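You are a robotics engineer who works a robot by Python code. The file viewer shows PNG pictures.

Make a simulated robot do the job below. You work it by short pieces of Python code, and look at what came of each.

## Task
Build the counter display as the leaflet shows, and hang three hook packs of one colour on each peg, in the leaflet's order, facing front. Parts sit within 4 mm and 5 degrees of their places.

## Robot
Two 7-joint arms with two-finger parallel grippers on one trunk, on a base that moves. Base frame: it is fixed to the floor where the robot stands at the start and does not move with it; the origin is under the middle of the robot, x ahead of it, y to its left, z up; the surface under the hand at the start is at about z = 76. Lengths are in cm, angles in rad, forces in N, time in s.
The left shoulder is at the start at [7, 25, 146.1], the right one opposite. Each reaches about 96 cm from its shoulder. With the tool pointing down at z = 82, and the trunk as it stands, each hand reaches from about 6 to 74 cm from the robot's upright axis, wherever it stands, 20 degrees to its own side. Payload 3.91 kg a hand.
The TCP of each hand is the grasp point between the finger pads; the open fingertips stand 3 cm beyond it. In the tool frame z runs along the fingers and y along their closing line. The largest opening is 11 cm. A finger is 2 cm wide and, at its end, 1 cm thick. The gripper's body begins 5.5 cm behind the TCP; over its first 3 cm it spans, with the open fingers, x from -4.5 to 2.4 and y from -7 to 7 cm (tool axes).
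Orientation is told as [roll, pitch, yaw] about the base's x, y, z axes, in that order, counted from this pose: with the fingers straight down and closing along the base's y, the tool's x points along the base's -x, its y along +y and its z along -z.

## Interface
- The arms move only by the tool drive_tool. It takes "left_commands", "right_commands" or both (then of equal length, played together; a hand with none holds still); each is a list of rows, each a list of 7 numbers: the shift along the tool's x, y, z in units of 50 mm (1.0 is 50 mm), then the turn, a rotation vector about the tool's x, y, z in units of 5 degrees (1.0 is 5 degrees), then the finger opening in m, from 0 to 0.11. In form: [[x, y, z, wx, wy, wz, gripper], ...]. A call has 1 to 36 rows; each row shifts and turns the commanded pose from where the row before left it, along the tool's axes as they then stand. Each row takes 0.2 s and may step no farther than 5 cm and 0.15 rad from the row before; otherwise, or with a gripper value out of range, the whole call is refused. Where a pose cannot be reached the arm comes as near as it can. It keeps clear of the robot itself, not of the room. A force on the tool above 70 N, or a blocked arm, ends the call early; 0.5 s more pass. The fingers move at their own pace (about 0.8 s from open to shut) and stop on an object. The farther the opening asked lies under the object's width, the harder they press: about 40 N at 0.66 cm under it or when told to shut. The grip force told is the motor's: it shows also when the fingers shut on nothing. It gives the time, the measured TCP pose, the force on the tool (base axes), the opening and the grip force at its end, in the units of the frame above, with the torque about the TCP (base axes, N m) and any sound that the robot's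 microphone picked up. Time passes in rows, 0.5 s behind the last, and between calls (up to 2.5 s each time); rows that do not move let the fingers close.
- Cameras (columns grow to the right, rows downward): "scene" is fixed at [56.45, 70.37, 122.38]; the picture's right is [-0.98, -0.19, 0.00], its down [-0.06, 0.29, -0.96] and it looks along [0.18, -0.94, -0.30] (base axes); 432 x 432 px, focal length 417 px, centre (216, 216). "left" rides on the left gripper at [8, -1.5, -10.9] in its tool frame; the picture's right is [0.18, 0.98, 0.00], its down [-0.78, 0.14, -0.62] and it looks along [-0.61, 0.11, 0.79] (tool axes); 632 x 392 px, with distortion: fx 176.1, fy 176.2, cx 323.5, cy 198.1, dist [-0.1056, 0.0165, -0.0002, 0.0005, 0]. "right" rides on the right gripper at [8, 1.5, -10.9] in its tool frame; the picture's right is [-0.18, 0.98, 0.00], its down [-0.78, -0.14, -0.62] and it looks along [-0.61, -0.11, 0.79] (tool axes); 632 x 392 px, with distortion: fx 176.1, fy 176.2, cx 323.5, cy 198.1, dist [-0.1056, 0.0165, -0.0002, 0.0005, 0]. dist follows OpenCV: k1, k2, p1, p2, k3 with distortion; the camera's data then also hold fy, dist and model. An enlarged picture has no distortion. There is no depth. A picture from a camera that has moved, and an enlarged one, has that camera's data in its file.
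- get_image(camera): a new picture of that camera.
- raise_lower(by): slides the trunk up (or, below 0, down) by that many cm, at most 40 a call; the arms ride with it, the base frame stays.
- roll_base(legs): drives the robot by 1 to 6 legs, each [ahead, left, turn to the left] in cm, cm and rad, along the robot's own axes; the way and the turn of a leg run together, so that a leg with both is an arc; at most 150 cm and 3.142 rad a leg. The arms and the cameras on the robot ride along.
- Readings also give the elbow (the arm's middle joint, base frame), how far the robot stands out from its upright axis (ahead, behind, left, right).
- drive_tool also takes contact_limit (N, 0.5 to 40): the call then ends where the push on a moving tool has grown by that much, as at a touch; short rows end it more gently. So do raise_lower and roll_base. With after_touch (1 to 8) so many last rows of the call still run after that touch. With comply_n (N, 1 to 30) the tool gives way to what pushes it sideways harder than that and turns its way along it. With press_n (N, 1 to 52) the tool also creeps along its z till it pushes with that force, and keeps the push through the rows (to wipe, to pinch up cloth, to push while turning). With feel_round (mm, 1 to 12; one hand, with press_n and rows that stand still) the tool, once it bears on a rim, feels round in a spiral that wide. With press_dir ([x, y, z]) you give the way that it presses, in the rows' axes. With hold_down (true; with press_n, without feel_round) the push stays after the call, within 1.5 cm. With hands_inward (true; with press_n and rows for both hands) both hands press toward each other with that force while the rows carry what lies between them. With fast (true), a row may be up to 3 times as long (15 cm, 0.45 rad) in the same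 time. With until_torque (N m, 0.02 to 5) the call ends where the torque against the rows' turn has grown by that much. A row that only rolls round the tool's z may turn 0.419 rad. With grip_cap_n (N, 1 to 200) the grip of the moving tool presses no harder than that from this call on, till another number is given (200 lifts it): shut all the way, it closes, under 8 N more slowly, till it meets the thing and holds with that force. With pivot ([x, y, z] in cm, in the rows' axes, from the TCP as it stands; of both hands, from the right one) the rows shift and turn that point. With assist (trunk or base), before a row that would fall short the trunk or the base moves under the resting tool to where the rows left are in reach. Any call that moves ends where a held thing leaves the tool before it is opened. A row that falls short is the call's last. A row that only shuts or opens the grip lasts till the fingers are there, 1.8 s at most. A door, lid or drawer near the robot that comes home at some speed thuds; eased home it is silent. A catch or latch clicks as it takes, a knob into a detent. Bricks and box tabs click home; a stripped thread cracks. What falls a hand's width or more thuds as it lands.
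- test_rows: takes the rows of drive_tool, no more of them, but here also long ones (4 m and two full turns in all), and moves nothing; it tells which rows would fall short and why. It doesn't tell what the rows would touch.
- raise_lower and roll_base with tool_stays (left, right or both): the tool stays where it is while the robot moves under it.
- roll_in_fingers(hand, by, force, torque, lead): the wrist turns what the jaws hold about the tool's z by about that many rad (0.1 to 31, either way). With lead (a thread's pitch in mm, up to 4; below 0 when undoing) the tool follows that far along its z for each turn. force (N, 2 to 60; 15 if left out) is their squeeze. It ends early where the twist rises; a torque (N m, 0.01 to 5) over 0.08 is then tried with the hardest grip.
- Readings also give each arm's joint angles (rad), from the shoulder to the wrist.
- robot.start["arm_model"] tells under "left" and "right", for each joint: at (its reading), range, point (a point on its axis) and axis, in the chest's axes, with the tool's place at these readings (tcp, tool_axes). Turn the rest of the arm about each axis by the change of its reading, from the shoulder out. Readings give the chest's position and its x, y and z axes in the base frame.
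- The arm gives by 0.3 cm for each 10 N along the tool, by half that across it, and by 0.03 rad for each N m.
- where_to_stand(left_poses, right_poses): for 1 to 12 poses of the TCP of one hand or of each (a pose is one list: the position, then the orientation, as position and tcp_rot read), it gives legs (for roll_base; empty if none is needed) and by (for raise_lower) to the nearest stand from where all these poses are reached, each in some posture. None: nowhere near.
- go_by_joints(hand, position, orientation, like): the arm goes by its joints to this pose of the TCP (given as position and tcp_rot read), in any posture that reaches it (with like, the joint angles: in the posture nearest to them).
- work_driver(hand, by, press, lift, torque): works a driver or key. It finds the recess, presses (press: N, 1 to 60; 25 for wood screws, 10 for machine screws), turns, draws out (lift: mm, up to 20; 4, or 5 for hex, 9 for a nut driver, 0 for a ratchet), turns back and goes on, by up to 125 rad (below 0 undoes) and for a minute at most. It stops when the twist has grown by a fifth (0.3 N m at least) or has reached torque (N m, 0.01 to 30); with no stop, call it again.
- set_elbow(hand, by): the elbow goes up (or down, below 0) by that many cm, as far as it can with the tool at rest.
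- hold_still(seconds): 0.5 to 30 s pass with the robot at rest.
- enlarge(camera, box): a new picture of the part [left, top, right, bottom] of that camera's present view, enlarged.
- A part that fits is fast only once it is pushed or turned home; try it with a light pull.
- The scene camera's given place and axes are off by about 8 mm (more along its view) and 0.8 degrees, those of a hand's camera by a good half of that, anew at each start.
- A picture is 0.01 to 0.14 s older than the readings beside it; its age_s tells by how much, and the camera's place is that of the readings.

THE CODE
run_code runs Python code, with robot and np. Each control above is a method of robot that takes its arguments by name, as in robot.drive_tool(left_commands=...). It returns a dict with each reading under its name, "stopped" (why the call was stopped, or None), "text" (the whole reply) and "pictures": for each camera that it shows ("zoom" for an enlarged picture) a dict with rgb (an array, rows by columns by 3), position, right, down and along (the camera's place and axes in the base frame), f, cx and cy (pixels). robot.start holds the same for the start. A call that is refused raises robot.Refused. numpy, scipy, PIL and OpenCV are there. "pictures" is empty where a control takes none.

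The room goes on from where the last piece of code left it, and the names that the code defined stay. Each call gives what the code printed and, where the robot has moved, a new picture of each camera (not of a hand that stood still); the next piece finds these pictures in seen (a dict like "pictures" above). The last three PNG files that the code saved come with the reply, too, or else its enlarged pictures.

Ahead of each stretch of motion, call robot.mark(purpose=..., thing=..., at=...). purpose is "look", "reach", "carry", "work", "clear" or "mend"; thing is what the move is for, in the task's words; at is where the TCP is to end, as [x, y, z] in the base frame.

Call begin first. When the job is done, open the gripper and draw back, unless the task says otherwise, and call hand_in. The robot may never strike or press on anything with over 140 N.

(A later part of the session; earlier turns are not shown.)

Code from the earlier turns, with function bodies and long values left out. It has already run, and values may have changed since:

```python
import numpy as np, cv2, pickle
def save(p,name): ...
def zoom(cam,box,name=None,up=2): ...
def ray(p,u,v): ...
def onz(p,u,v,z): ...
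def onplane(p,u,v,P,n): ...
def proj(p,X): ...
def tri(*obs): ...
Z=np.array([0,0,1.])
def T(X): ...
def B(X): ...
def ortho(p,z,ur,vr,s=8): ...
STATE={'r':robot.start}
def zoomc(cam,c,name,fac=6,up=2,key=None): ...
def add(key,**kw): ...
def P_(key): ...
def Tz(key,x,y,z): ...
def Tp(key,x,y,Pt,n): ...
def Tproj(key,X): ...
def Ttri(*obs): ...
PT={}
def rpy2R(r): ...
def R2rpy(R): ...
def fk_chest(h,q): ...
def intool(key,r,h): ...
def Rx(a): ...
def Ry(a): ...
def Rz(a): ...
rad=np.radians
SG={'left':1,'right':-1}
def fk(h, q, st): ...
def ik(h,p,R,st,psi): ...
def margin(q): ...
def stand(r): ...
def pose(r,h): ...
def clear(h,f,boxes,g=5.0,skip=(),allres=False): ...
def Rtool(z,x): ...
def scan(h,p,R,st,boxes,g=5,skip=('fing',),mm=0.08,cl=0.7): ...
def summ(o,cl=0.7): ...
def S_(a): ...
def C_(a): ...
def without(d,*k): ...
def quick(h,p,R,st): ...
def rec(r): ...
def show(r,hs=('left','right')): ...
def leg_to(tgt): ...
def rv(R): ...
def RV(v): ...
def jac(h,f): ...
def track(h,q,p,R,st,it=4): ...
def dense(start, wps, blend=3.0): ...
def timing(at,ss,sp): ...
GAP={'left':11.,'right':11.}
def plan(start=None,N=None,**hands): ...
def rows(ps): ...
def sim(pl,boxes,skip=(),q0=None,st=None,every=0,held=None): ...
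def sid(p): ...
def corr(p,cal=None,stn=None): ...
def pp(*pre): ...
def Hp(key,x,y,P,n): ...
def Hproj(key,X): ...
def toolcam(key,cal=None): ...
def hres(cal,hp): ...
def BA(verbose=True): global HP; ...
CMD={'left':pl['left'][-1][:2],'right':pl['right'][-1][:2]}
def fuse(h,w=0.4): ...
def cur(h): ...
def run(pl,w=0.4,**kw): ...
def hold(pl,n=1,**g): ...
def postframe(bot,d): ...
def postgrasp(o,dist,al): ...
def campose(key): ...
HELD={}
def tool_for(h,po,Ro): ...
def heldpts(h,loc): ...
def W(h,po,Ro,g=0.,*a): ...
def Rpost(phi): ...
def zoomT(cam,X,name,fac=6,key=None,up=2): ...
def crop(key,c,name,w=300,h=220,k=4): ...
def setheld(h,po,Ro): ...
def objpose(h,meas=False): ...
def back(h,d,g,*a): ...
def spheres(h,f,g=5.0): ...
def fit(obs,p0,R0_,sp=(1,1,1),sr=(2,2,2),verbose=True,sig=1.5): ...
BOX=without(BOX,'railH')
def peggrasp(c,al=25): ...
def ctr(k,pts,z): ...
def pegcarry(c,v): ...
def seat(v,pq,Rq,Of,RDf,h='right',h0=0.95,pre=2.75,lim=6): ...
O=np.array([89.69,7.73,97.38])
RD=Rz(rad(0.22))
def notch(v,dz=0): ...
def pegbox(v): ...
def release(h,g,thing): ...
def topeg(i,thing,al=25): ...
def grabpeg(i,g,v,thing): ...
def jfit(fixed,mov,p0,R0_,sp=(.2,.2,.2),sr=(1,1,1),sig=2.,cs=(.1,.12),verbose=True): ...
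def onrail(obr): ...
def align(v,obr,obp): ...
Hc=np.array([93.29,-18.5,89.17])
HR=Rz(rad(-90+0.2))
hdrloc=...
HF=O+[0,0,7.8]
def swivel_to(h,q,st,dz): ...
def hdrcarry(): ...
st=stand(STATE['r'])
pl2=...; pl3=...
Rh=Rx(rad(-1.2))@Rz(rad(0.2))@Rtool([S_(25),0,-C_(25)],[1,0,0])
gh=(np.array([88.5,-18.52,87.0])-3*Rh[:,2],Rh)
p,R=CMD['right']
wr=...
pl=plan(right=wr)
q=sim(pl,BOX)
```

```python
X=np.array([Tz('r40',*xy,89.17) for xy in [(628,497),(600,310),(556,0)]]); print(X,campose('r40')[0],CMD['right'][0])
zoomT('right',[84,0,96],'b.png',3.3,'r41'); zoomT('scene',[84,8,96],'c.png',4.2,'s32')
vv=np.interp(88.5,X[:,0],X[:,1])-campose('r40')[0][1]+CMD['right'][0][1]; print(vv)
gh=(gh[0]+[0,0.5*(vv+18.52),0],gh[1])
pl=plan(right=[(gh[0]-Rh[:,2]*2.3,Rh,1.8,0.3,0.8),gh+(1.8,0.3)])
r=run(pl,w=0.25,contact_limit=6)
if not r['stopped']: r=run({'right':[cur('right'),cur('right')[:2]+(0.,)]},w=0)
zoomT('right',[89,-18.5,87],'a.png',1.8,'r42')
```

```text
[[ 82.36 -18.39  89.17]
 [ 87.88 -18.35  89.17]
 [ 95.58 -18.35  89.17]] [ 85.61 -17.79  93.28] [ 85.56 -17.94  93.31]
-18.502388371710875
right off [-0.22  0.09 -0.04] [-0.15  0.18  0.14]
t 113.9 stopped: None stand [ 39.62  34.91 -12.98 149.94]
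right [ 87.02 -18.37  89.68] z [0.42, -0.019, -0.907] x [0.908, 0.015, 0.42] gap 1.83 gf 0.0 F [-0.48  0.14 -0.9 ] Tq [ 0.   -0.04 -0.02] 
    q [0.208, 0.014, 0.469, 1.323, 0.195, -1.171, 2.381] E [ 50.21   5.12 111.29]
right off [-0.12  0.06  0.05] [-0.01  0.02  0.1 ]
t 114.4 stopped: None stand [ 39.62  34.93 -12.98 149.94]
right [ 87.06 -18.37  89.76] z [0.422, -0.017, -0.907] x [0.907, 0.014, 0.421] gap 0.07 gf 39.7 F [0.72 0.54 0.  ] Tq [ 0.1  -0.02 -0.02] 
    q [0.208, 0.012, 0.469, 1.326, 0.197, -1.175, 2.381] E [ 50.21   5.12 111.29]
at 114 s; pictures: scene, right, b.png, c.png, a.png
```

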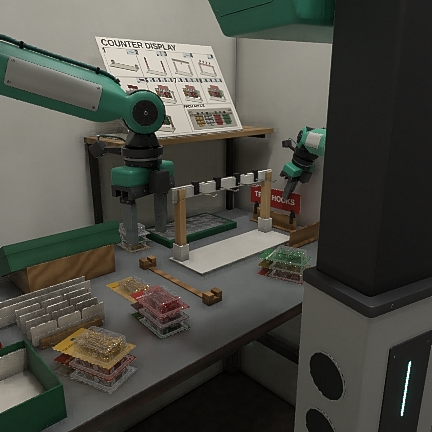

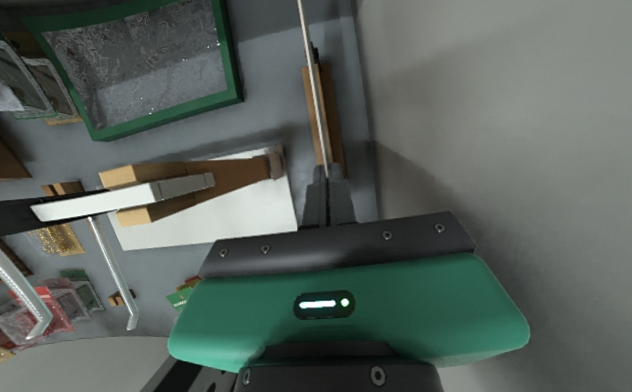

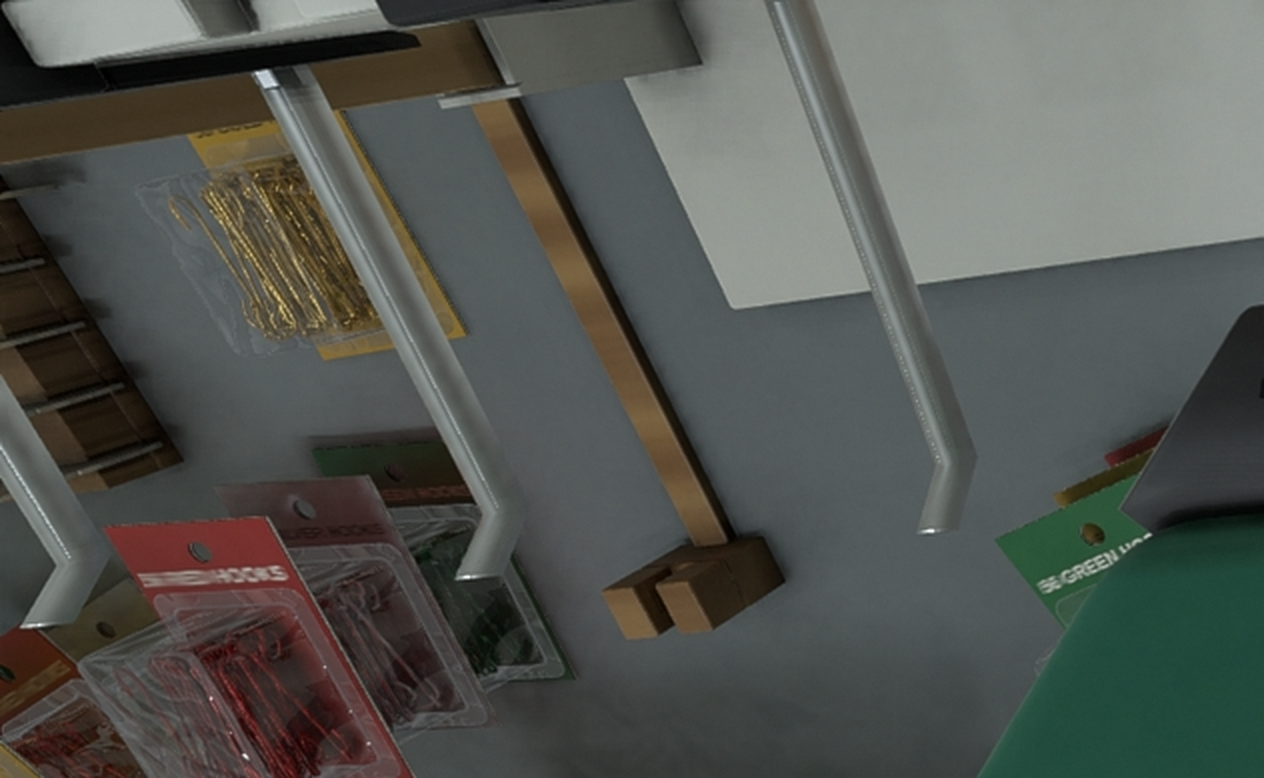

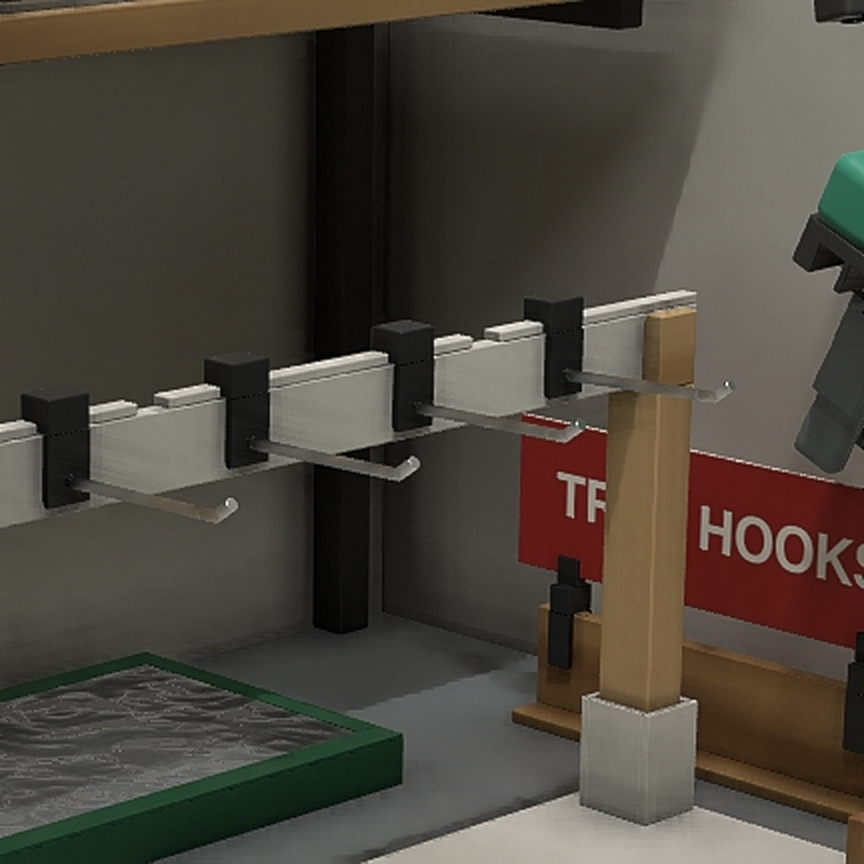

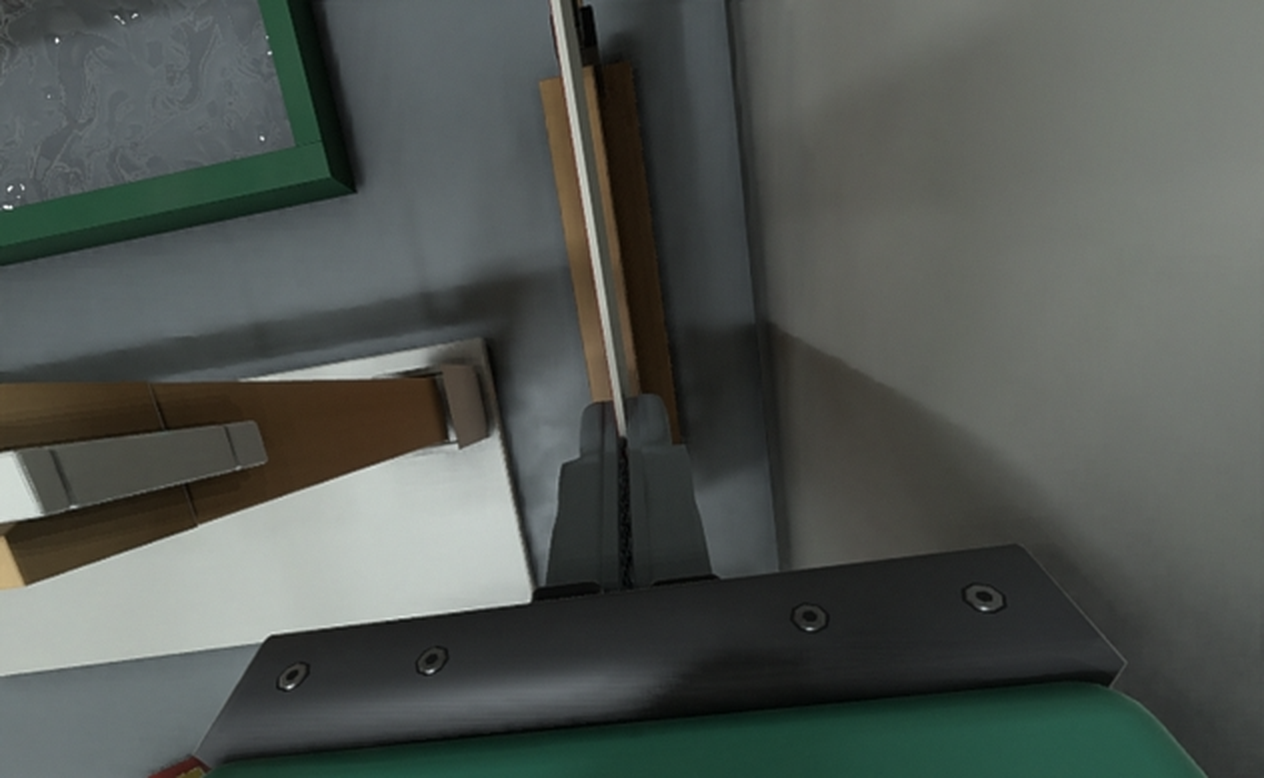

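```python
p,R=CMD['right']; yv=R[:,1]*np.sign(R[1,1]); Rhd=np.stack([-yv,np.array([1.,0,0]),Z],1); Rhd[:,1]-=Rhd[:,0]*(Rhd[:,0]@Rhd[:,1]); Rhd[:,1]/=np.linalg.norm(Rhd[:,1]); Rhd[:,2]=np.cross(Rhd[:,0],Rhd[:,1])
c=Hc-yv*((Hc-p)@yv); print(c,np.degrees(rv(Rhd@HR.T))); setheld('right',c,Rhd)
robot.mark(purpose='carry',thing='header',at=list(B(W('right',HF,RD)[0])))
pl=plan(right=[(p+[-0.1,0,3.4],R,0,0.35)])
r=run(pl,w=0.3,contact_limit=6)
zoomT('scene',[93,-18.4,86],'a.png',5,'s33')
wr=[W('right',[84,-17.6,102],HR,0,0.8,4),W('right',[80,-15.5,111.5],Rz(rad(-82)),0,1,3),W('right',[82,-4,110.8],Rz(rad(-35)),0,1,5),W('right',HF+[-.5,-.5,5.2],RD,0,1,1.5),W('right',HF+[0,0,3.5],RD,0,0.4)]
pl=plan(right=wr,N=27); q=sim(pl,without(BOX,'hdr'),held={'right':heldpts('right',hdrloc)})
print(robot.test_rows(right_commands=rows(pl['right']))['text'])
```

```text
[ 93.29 -18.42  89.17] [-1.24  0.    0.04]
right off [0.02 0.04 0.05] [-0.12  0.25  0.16]
t 116.2 stopped: None stand [ 39.67  34.67 -12.98 149.88]
right [ 87.1  -18.39  93.16] z [0.418, -0.018, -0.908] x [0.908, 0.016, 0.418] gap 0.07 gf 39.9 F [-0.92 -0.44 -0.5 ] Tq [-0.05  0.    0.01] 
    q [0.202, 0.01, 0.459, 1.426, 0.187, -1.267, 2.41] E [ 50.25   5.12 110.66]
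right rows 27 margin 0.01 err 0.0 q [ 0.38  0.21 -0.13  1.61  0.73 -1.96  1.66] E [ 54.95  -2.93 114.25] {'held-hdrH': (-1.5, '', 0), 'wallR': (0.5, 'body', 0), 'held-rail': (0.7, '', 27), 'held-k2': (1.6, '', 23), 'held-k4': (2.0, '', 24), 'held-k3': (2.1, '', 19), 'held-k1': (2.5, '', 27)}
arm-arm 32.0
every row is in reach
at 116 s; pictures: scene, right, a.png
```

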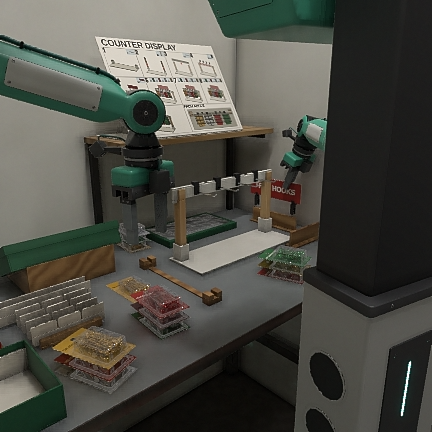

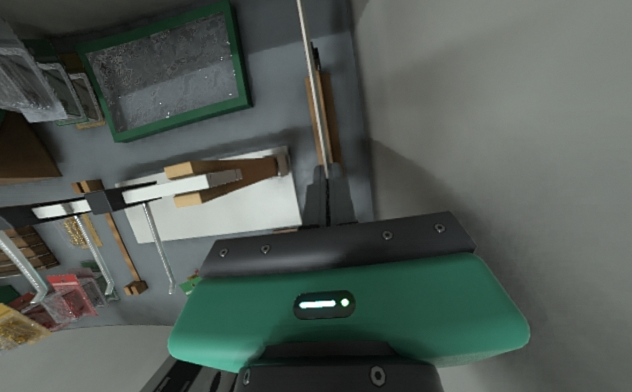

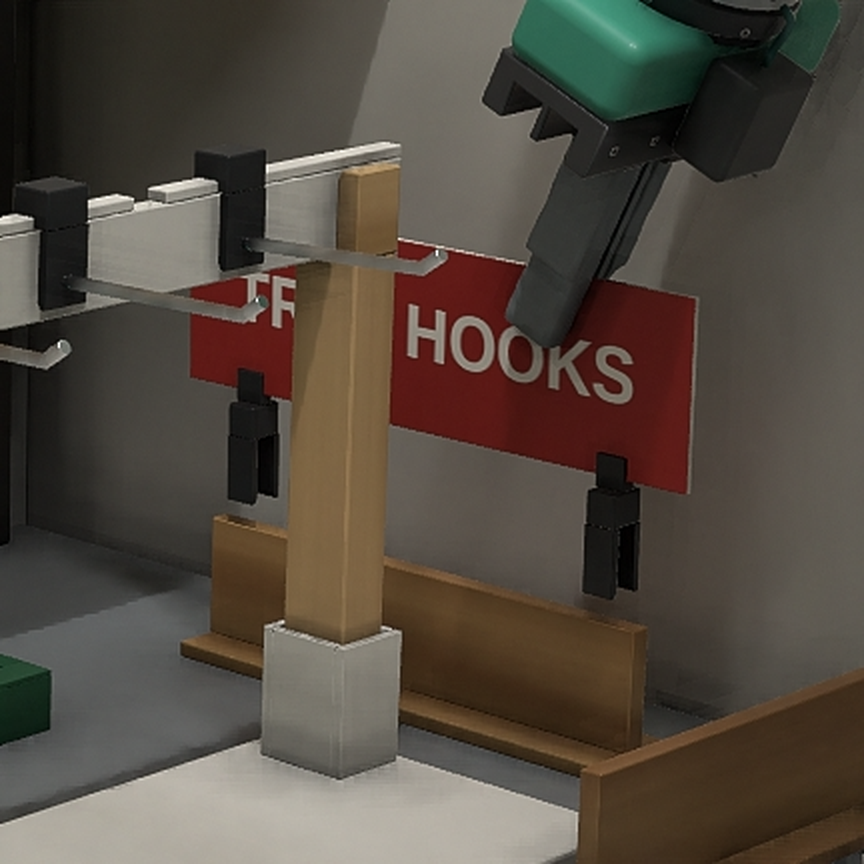

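```python
r=run(pl,w=0.3)
zoomT('right',O+[0,0,2],'a.png',1.7,'r43'); zoomT('scene',O+[0,0,3],'b.png',5.2,'s34'); zoomT('right',O+[0,8,0.5],'c.png',6,'r44')
```

```text
right off [ 0.   -0.01  0.05] [ 0.14 -0.05  0.  ]
t 121.8 stopped: None stand [ 39.57  34.86 -12.98 149.81]
right [ 89.72   1.6  109.27] z [-0.001, 0.424, -0.906] x [-0.004, 0.906, 0.424] gap 0.07 gf 39.8 F [-0.08 -0.56 -0.9 ] Tq [ 0.01  0.01 -0.01] 
    q [0.447, 0.461, -0.414, 1.62, 1.035, -1.745, 1.847] E [ 53.86 -11.75 117.84]
at 122 s; pictures: scene, right, a.png, b.png, c.png
```

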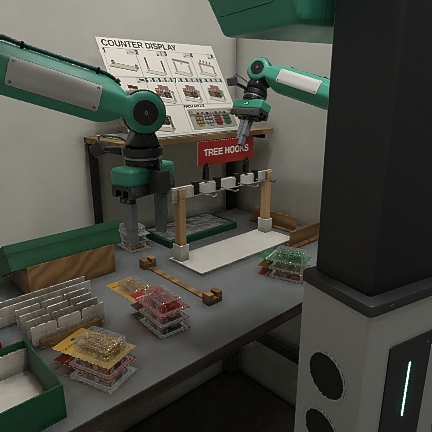

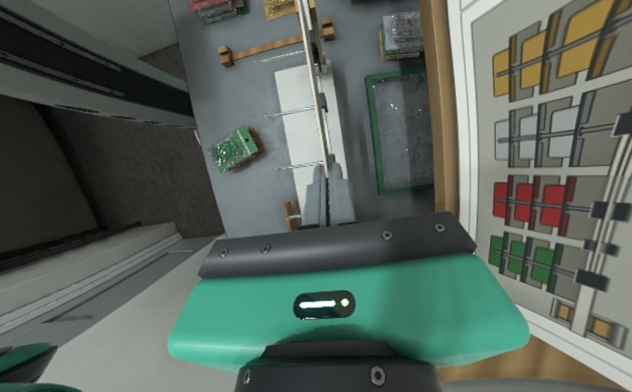

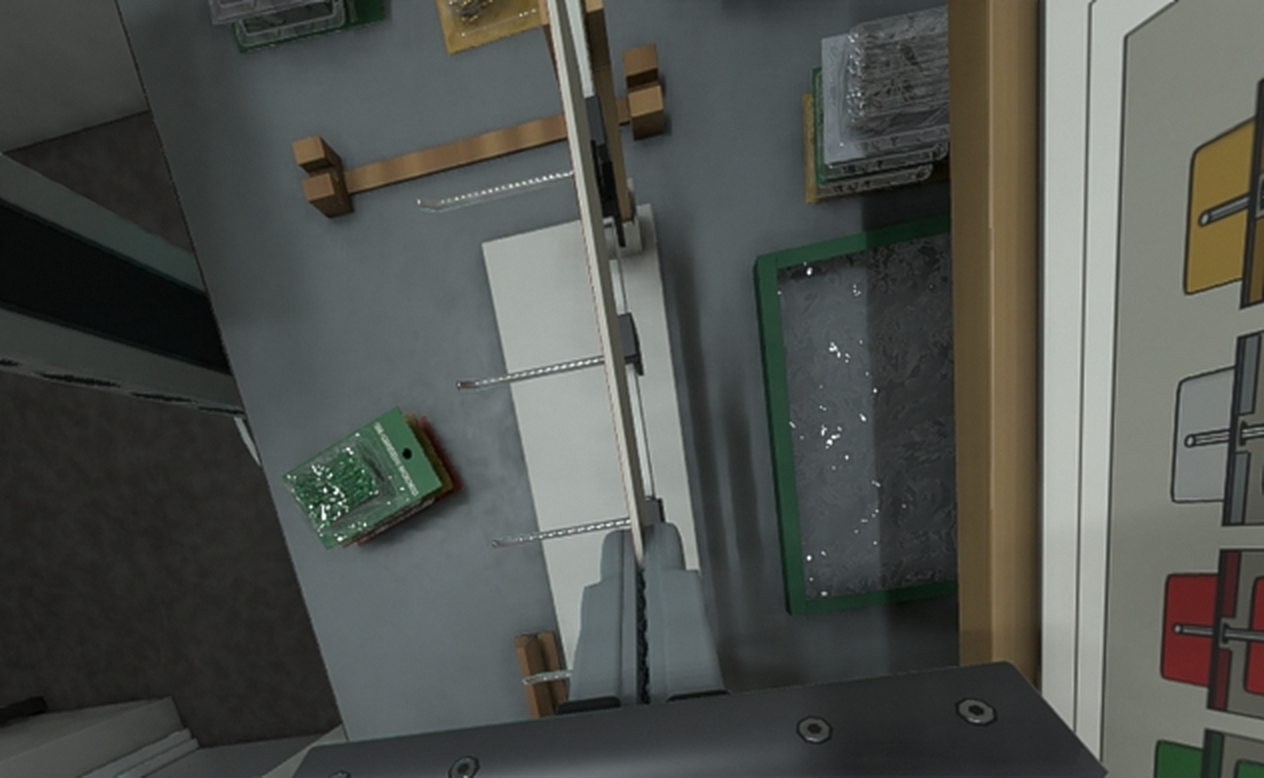

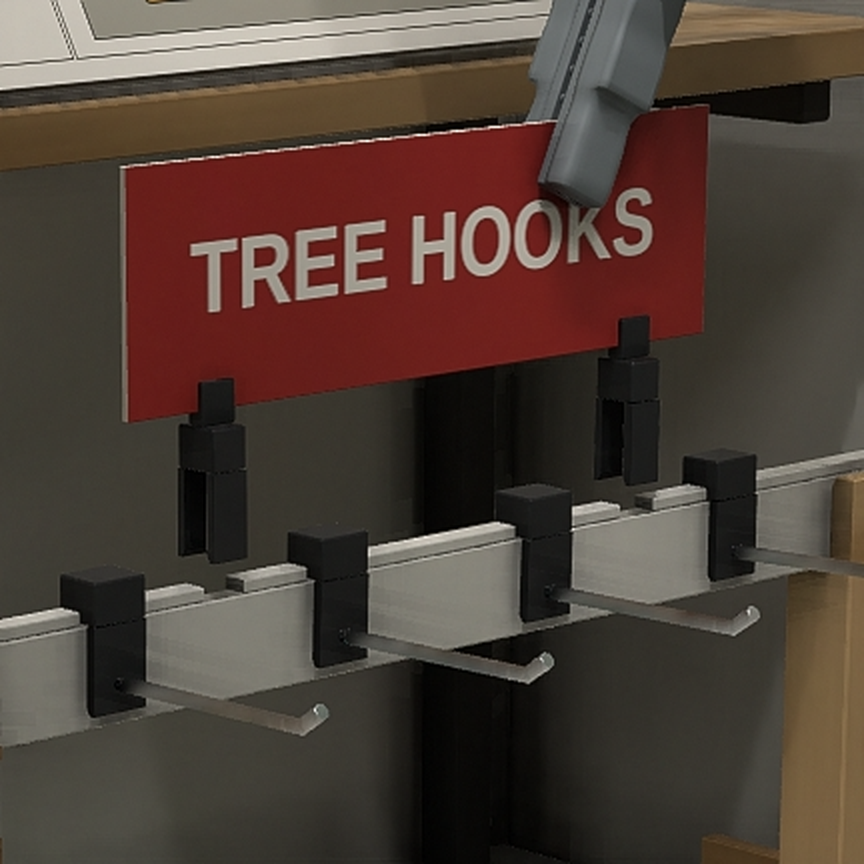

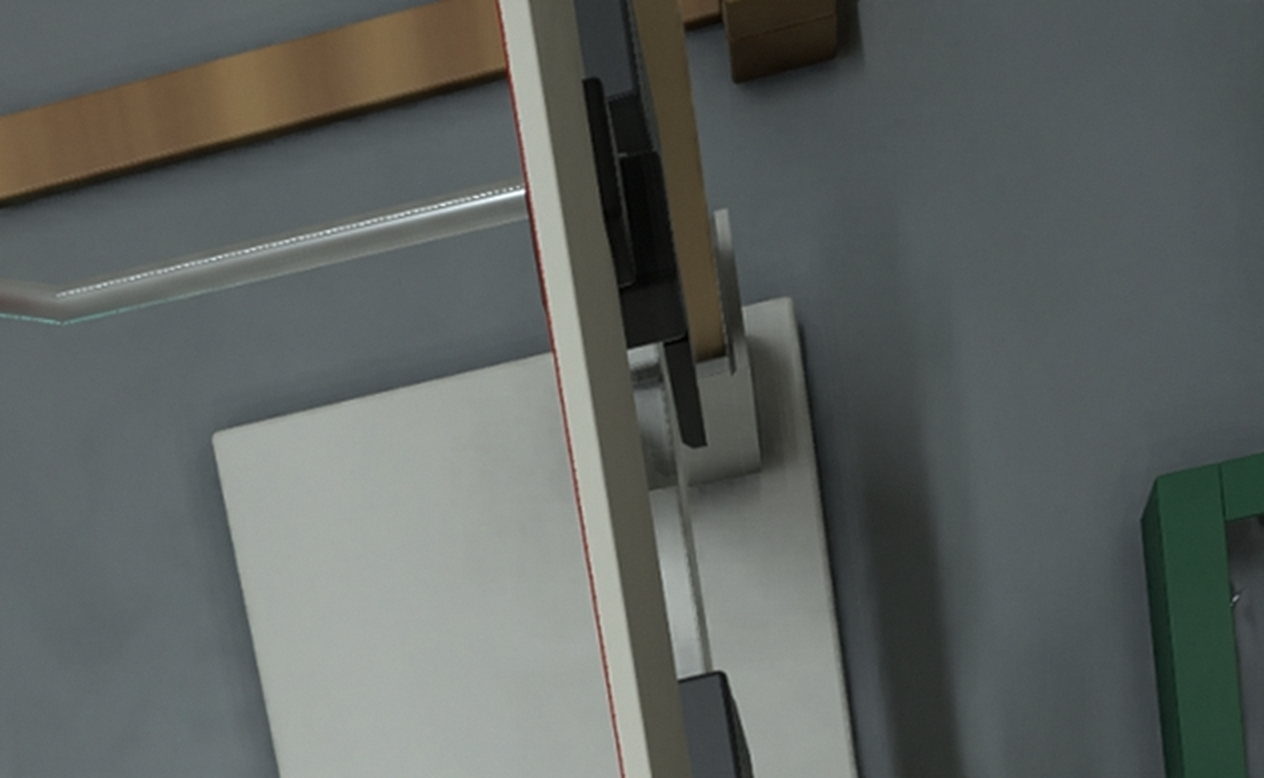

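```python
obr=[('s34',(-.35,8.7,0),(204,588)),('s34',(-.35,7.3,0),(243,578)),('s34',(.35,7.3,0),(226,575)),('s34',(-.35,-7.3,0),(620,505)),('s34',(-.35,-8.7,0),(652,496)),('s34',(.35,-8.7,0),(636,494))]
obh=[('s34',X,xy) for X,xy in [((-.12,11,0),(127,167)),((-.12,11,-6.55),(129,421)),((-.12,-11,0),(709,106)),((-.12,-11,-6.55),(703,332)),((-.67,8.6,-10.6),(211,564)),((-.67,7.4,-10.6),(247,557)),((.67,8.6,-10.6),(179,555)),((-.67,-7.4,-10.6),(627,485)),((-.67,-8.6,-10.6),(659,479)),((.67,-7.4,-10.6),(594,477))]]
ph,Rhh=jfit(onrail(obr),obh,*objpose('right'),sp=(.001,.3,.3),sr=(1,.001,.001)); print(ph-O,np.degrees(rv(Rhh@RD.T)))
def D_(X): return (np.array(X)-O)@RD
print('rail back edge',[D_(Tz('r44',*xy,97.38)) for xy in [(660,350),(677,490),(702,668)]],[D_(Tz('r43',*xy,97.38)) for xy in [(630,380),(647,495),(585,60)]])
print('hdr top edges',[D_(Tz('r44',*xy,ph[2])) for xy in [(501,0),(529,0),(624,777),(650,777)]],[D_(Tz('r43',*xy,ph[2])) for xy in [(634,555),(642,555),(548,0),(560,0)]])
print('hdr bottom back edge',[D_(Tz('r44',*xy,ph[2]-6.55)) for xy in [(574,0),(627,350),(692,777)]],'leg',D_(Tz('r44',707,445,ph[2]-10.6)),'peg',D_(Tz('r44',724,672,98.2)))
zoomc('right',(555,160),'a.png',fac=1.6,key='r45'); zoomT('right',O+[0,-3,0.5],'b.png',6,'r46')
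```

```text
jfit [ 89.69   7.74 108.6 ] d [ 0.    0.01 -0.1 ] [ 0.26 -0.    0.  ] sd [0.   0.03 0.02] [0.09 0.   0.  ] cams [('scene', array([-0., -0., -0.]))] 
 res [0, -1, 0, 1, 0, 0, 0, -1, 1, 1, -1, 0, -1, -1, -1, 0, 0, -2, 0, -1, 1, 0, -1, 0, 0, 1, 1, 1, -1, 1, 1, 2]
[ 0.    0.01 11.22] [ 0.3  -0.02  0.  ]
rail back edge [array([0.41, 8.9 , 0.  ]), array([0.36, 7.34, 0.  ]), array([0.34, 5.26, 0.  ])] [array([0.11, 2.43, 0.  ]), array([ 0.09, -2.79,  0.  ]), array([ 0.27, 14.63,  0.  ])]
hdr top edges [array([ 0.01,  5.59, 11.22]), array([ 0.19,  5.55, 11.22]), array([-0.01,  0.78, 11.22]), array([ 0.18,  0.74, 11.22])] [array([-0.07, -4.58, 11.22]), array([ 0.15, -4.61, 11.22]), array([ 0.03,  7.76, 11.22]), array([ 0.29,  7.71, 11.22])]
hdr bottom back edge [array([0.21, 9.71, 4.67]), array([0.2 , 6.67, 4.67]), array([0.2 , 2.62, 4.67])] leg [0.83 7.48 0.62] peg [0.63 4.88 0.82]
at 122 s; pictures: a.png, b.png
```

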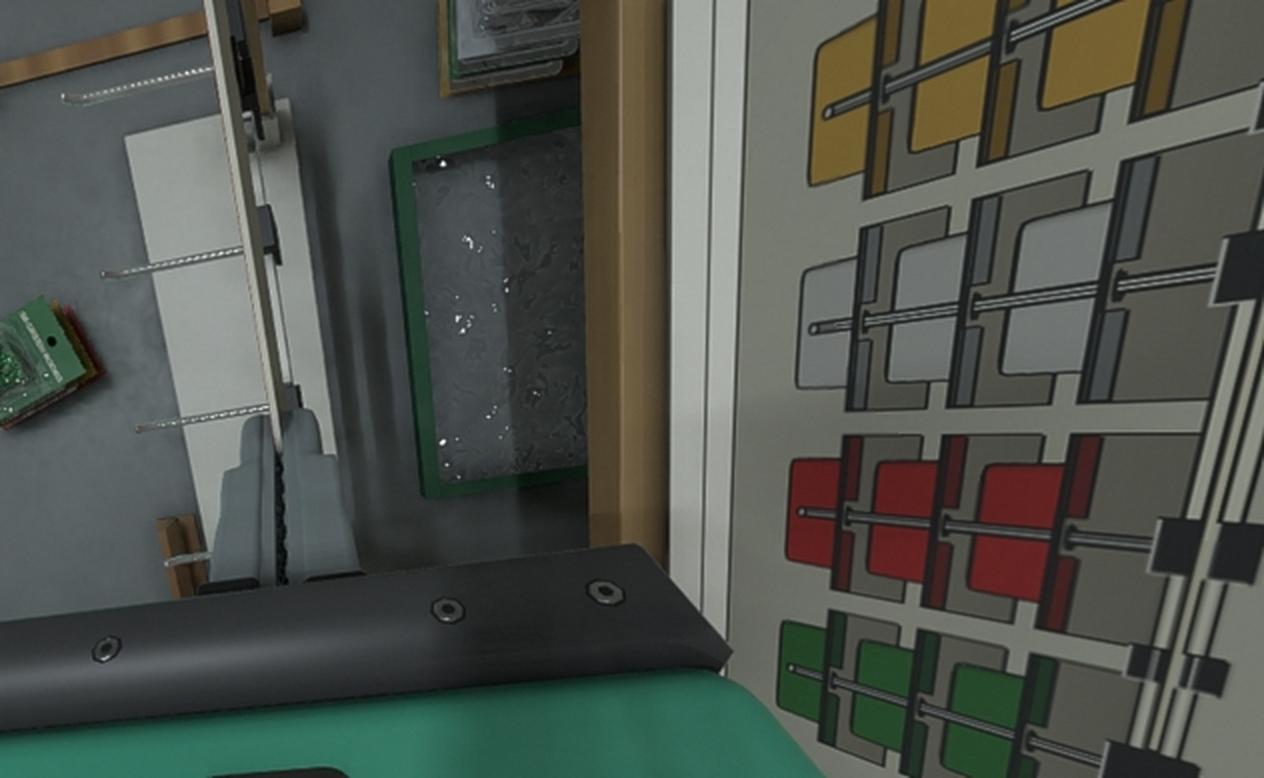

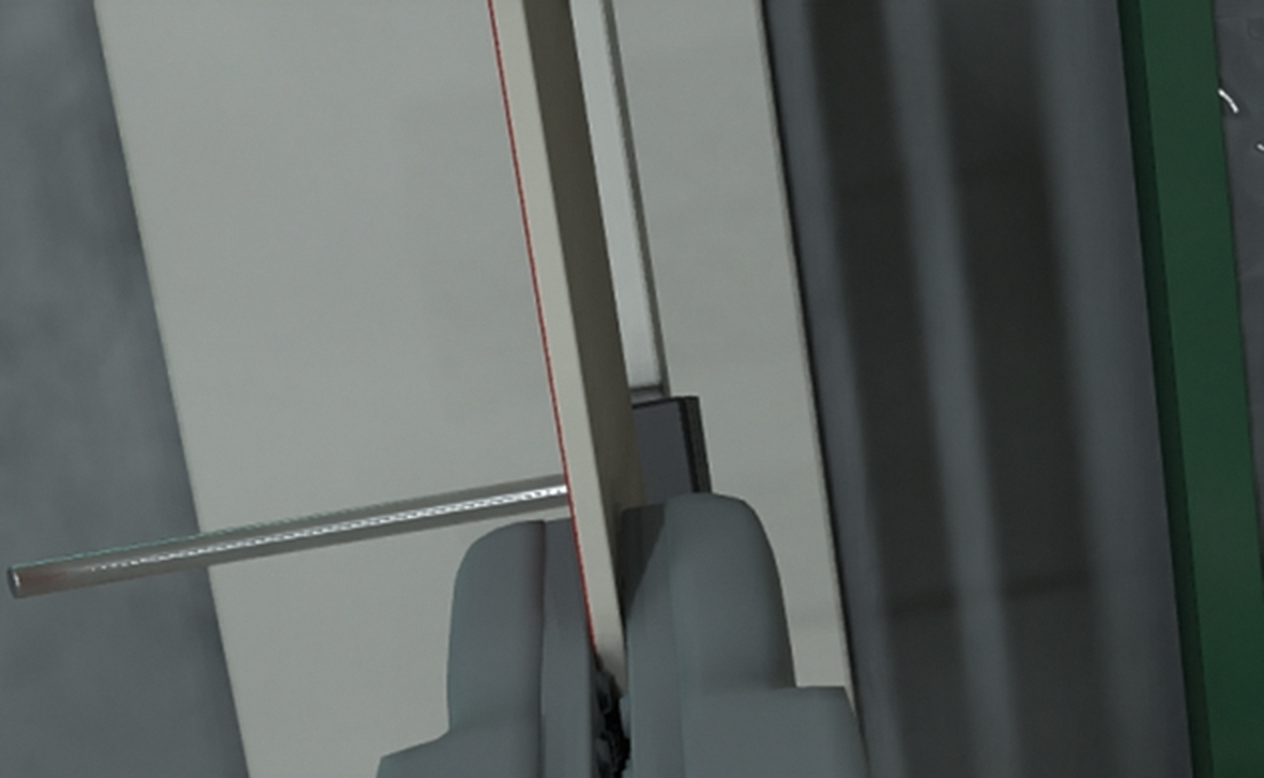

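```python
print([D_(Tz('r46',*xy,97.38)) for xy in [(605,0),(661,385)]],[D_(Tz('r46',*xy,ph[2]-6.55)) for xy in [(570,0),(634,400)]])
r=seat(0,O+RD@[0.11,-0.07,11.22],Rx(rad(0.3))@RD,O,RD,h0=7.8,pre=3.0,lim=5)
zoomT('scene',O+[0,0,3],'b.png',5.2,'s35')
```

```text
[array([0.39, 1.45, 0.  ]), array([ 0.37, -2.88,  0.  ])] [array([0.2 , 0.61, 4.67]), array([ 0.22, -3.07,  4.67])]
right off [ 0.13 -0.19  0.44] [-0.06 -0.19 -0.07]
t 124.0 stopped: stopped in row 7 (right hand): the force on the tool changed by as much as was asked; the commanded pose now lies on the row's line, as far along as the tool got stand [ 39.63  34.85 -12.98 149.8 ]
right [ 89.73   1.5  106.14] z [0.002, 0.417, -0.909] x [-0.004, 0.909, 0.417] gap 0.07 gf 39.9 F [-0.94  0.42  0.1 ] Tq [-0.02  0.01  0.02] 
    q [0.421, 0.454, -0.428, 1.576, 1.004, -1.689, 1.805] E [ 52.86 -11.37 117.39]
["stopped in row 7 (right hand): the force on the tool changed by as much as was asked; the commanded pose now lies on the row's line, as far along as the tool got"]
end [ 0.13 -0.19  0.29]
at 124 s; pictures: scene, right, b.png
```

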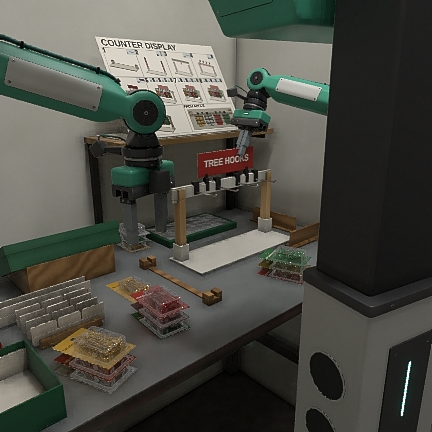

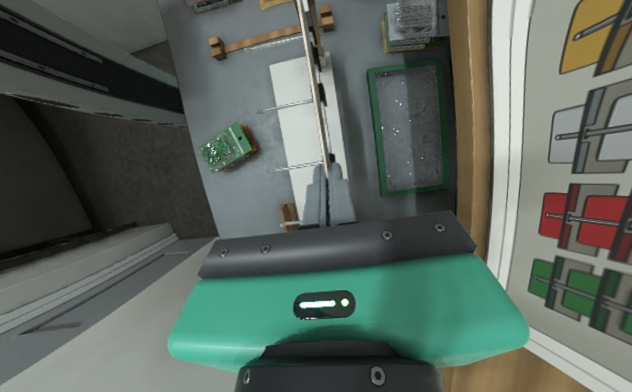

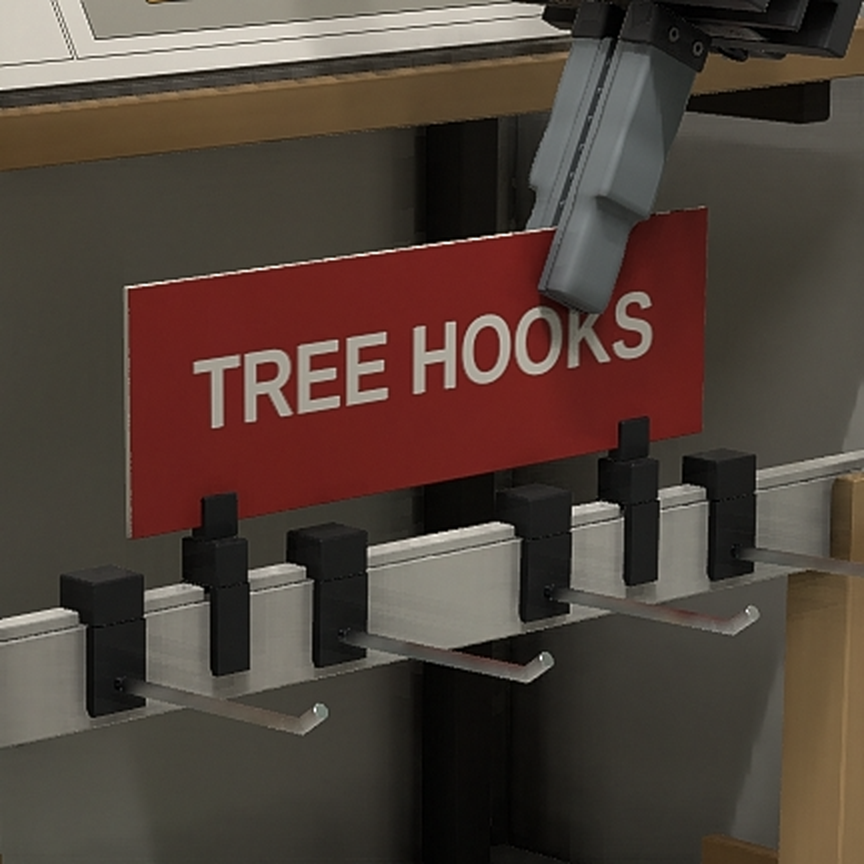

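```python
zoomT('scene',O+[0,8,0],None,6,'s36'); crop('s36',Tproj('s36',O+[0,8,0])[0],'a.png',260,220,4)
zoomT('scene',O+[0,-8,0],None,6,'s37'); crop('s37',Tproj('s37',O+[0,-8,0])[0],'b.png',260,220,4)
zoomT('right',O+[0,8,0],None,6,'r47'); crop('r47',Tproj('r47',O+[0,8,0])[0],'c.png',400,400,2)
for k,v in [('s36',8),('s37',-8)]: print(Tproj(k,O+np.array([(-.35,v+.7,0),(-.35,v-.7,0),(-.67,v+.6,0),(-.67,v-.6,0),(.67,v+.6,0.8)])@RD.T))
print(Tproj('r47',O+np.array([(.35,8.7,0),(.35,7.3,0),(.67,8.6,1.2),(.67,7.4,1.2),(.67,7.4,0)])@RD.T))
```

```text
[[420.05 438.72]
 [465.46 429.72]
 [432.48 440.3 ]
 [471.41 432.55]
 [393.98 397.2 ]]
[[422.42 437.16]
 [460.68 429.58]
 [434.44 438.49]
 [467.24 431.96]
 [396.41 399.45]]
[[656.52 340.98]
 [677.53 482.06]
 [674.31 275.01]
 [693.27 405.16]
 [703.4  465.84]]
at 124 s; pictures: a.png, b.png, c.png
```

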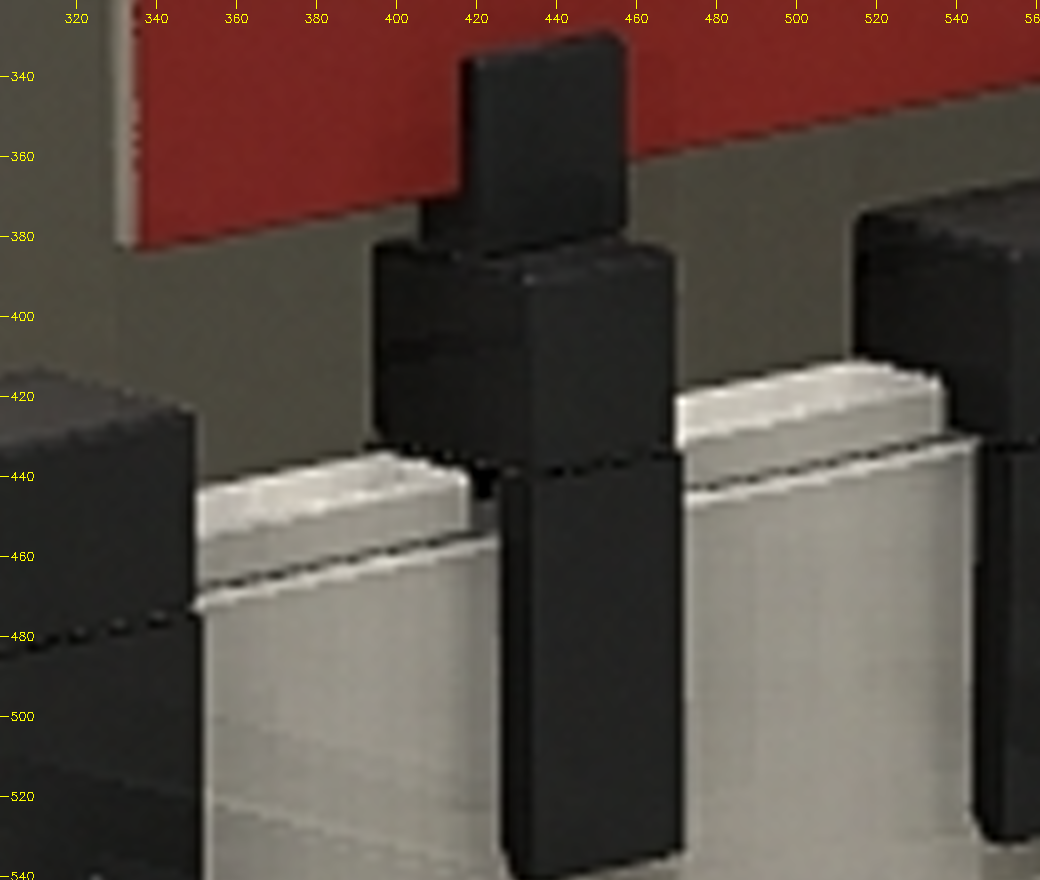

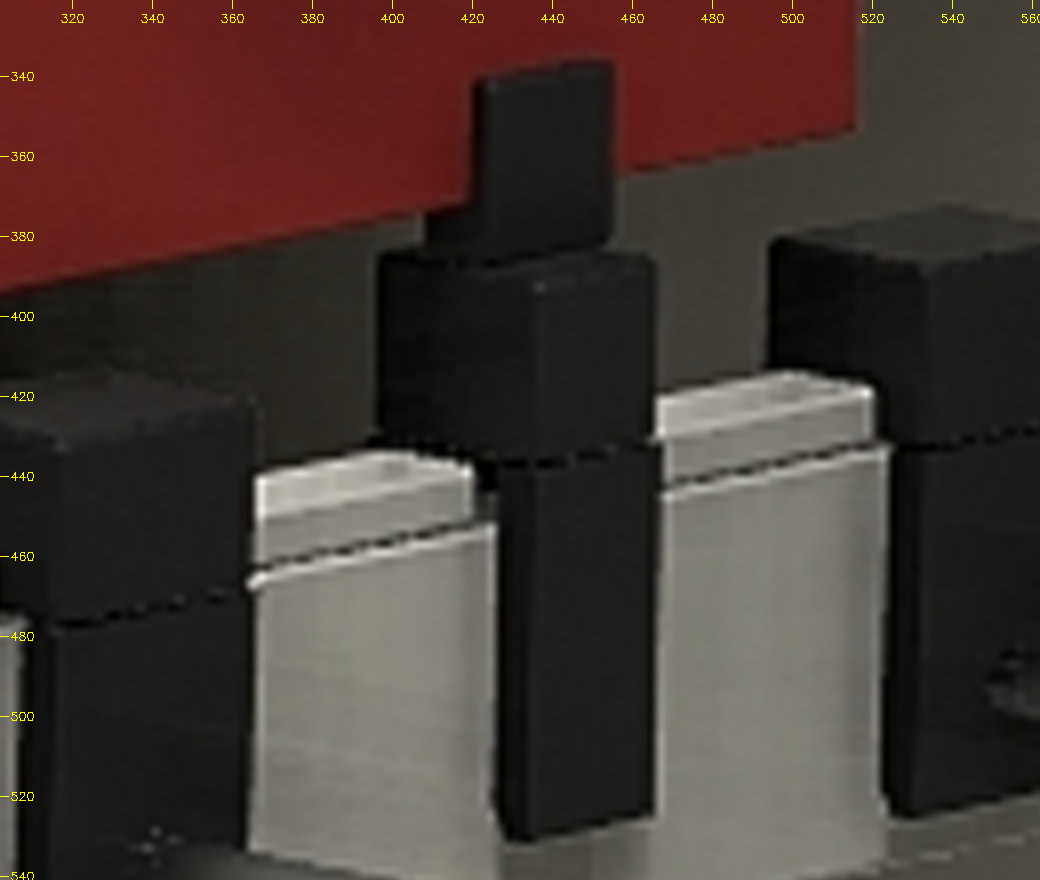

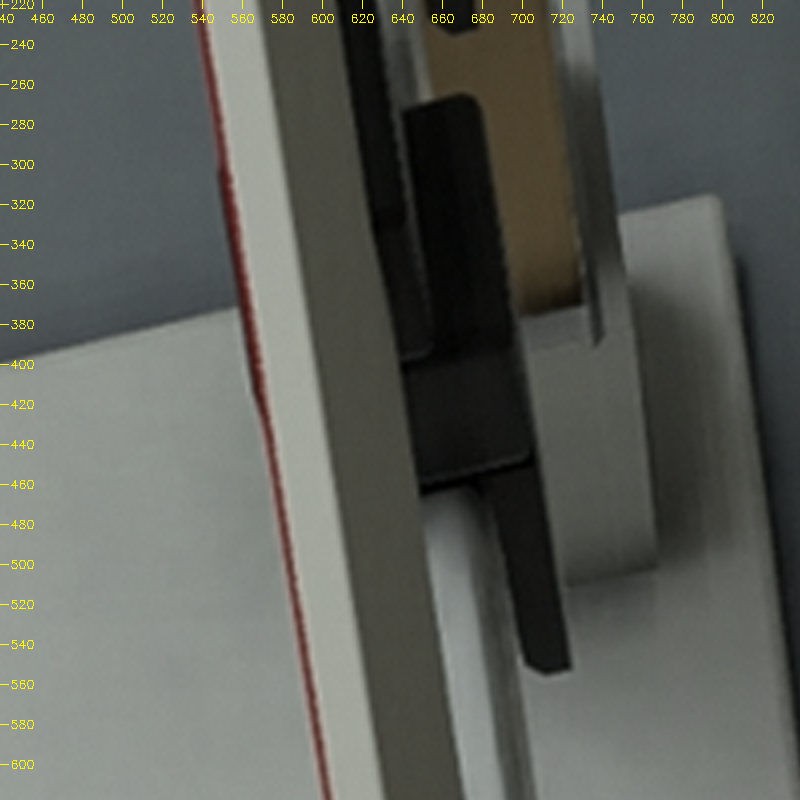

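```python
p,R=CMD['right']
pl=plan(right=[(p+[0,0.14,0.0],R,0,0.08,0.05),(p+[0,0.14,-0.6],R,0,0.1)])
robot.mark(purpose='mend',thing='header',at=list(B(pl['right'][-1][0])))
r=run(pl,w=0.3,contact_limit=6)
zoomT('scene',O+[0,0,3],'b.png',5.2,'s38')
```

```text
right off [-0.    0.05  0.3 ] [0.17 0.   0.11]
t 125.7 stopped: stopped in row 3 (right hand): the force on the tool changed by as much as was asked; the commanded pose now lies on the row's line, as far along as the tool got stand [ 39.58  34.88 -12.98 149.81]
right [ 89.73   1.69 105.84] z [0.001, 0.42, -0.908] x [-0.006, 0.908, 0.42] gap 0.07 gf 39.7 F [ 0.44  0.58 -0.1 ] Tq [0.05 0.05 0.02] 
    q [0.419, 0.45, -0.429, 1.569, 1.002, -1.684, 1.799] E [ 53.32 -11.14 117.59]
["stopped in row 3 (right hand): the force on the tool changed by as much as was asked; the commanded pose now lies on the row's line, as far along as the tool got"]
at 126 s; pictures: scene, right, b.png
```

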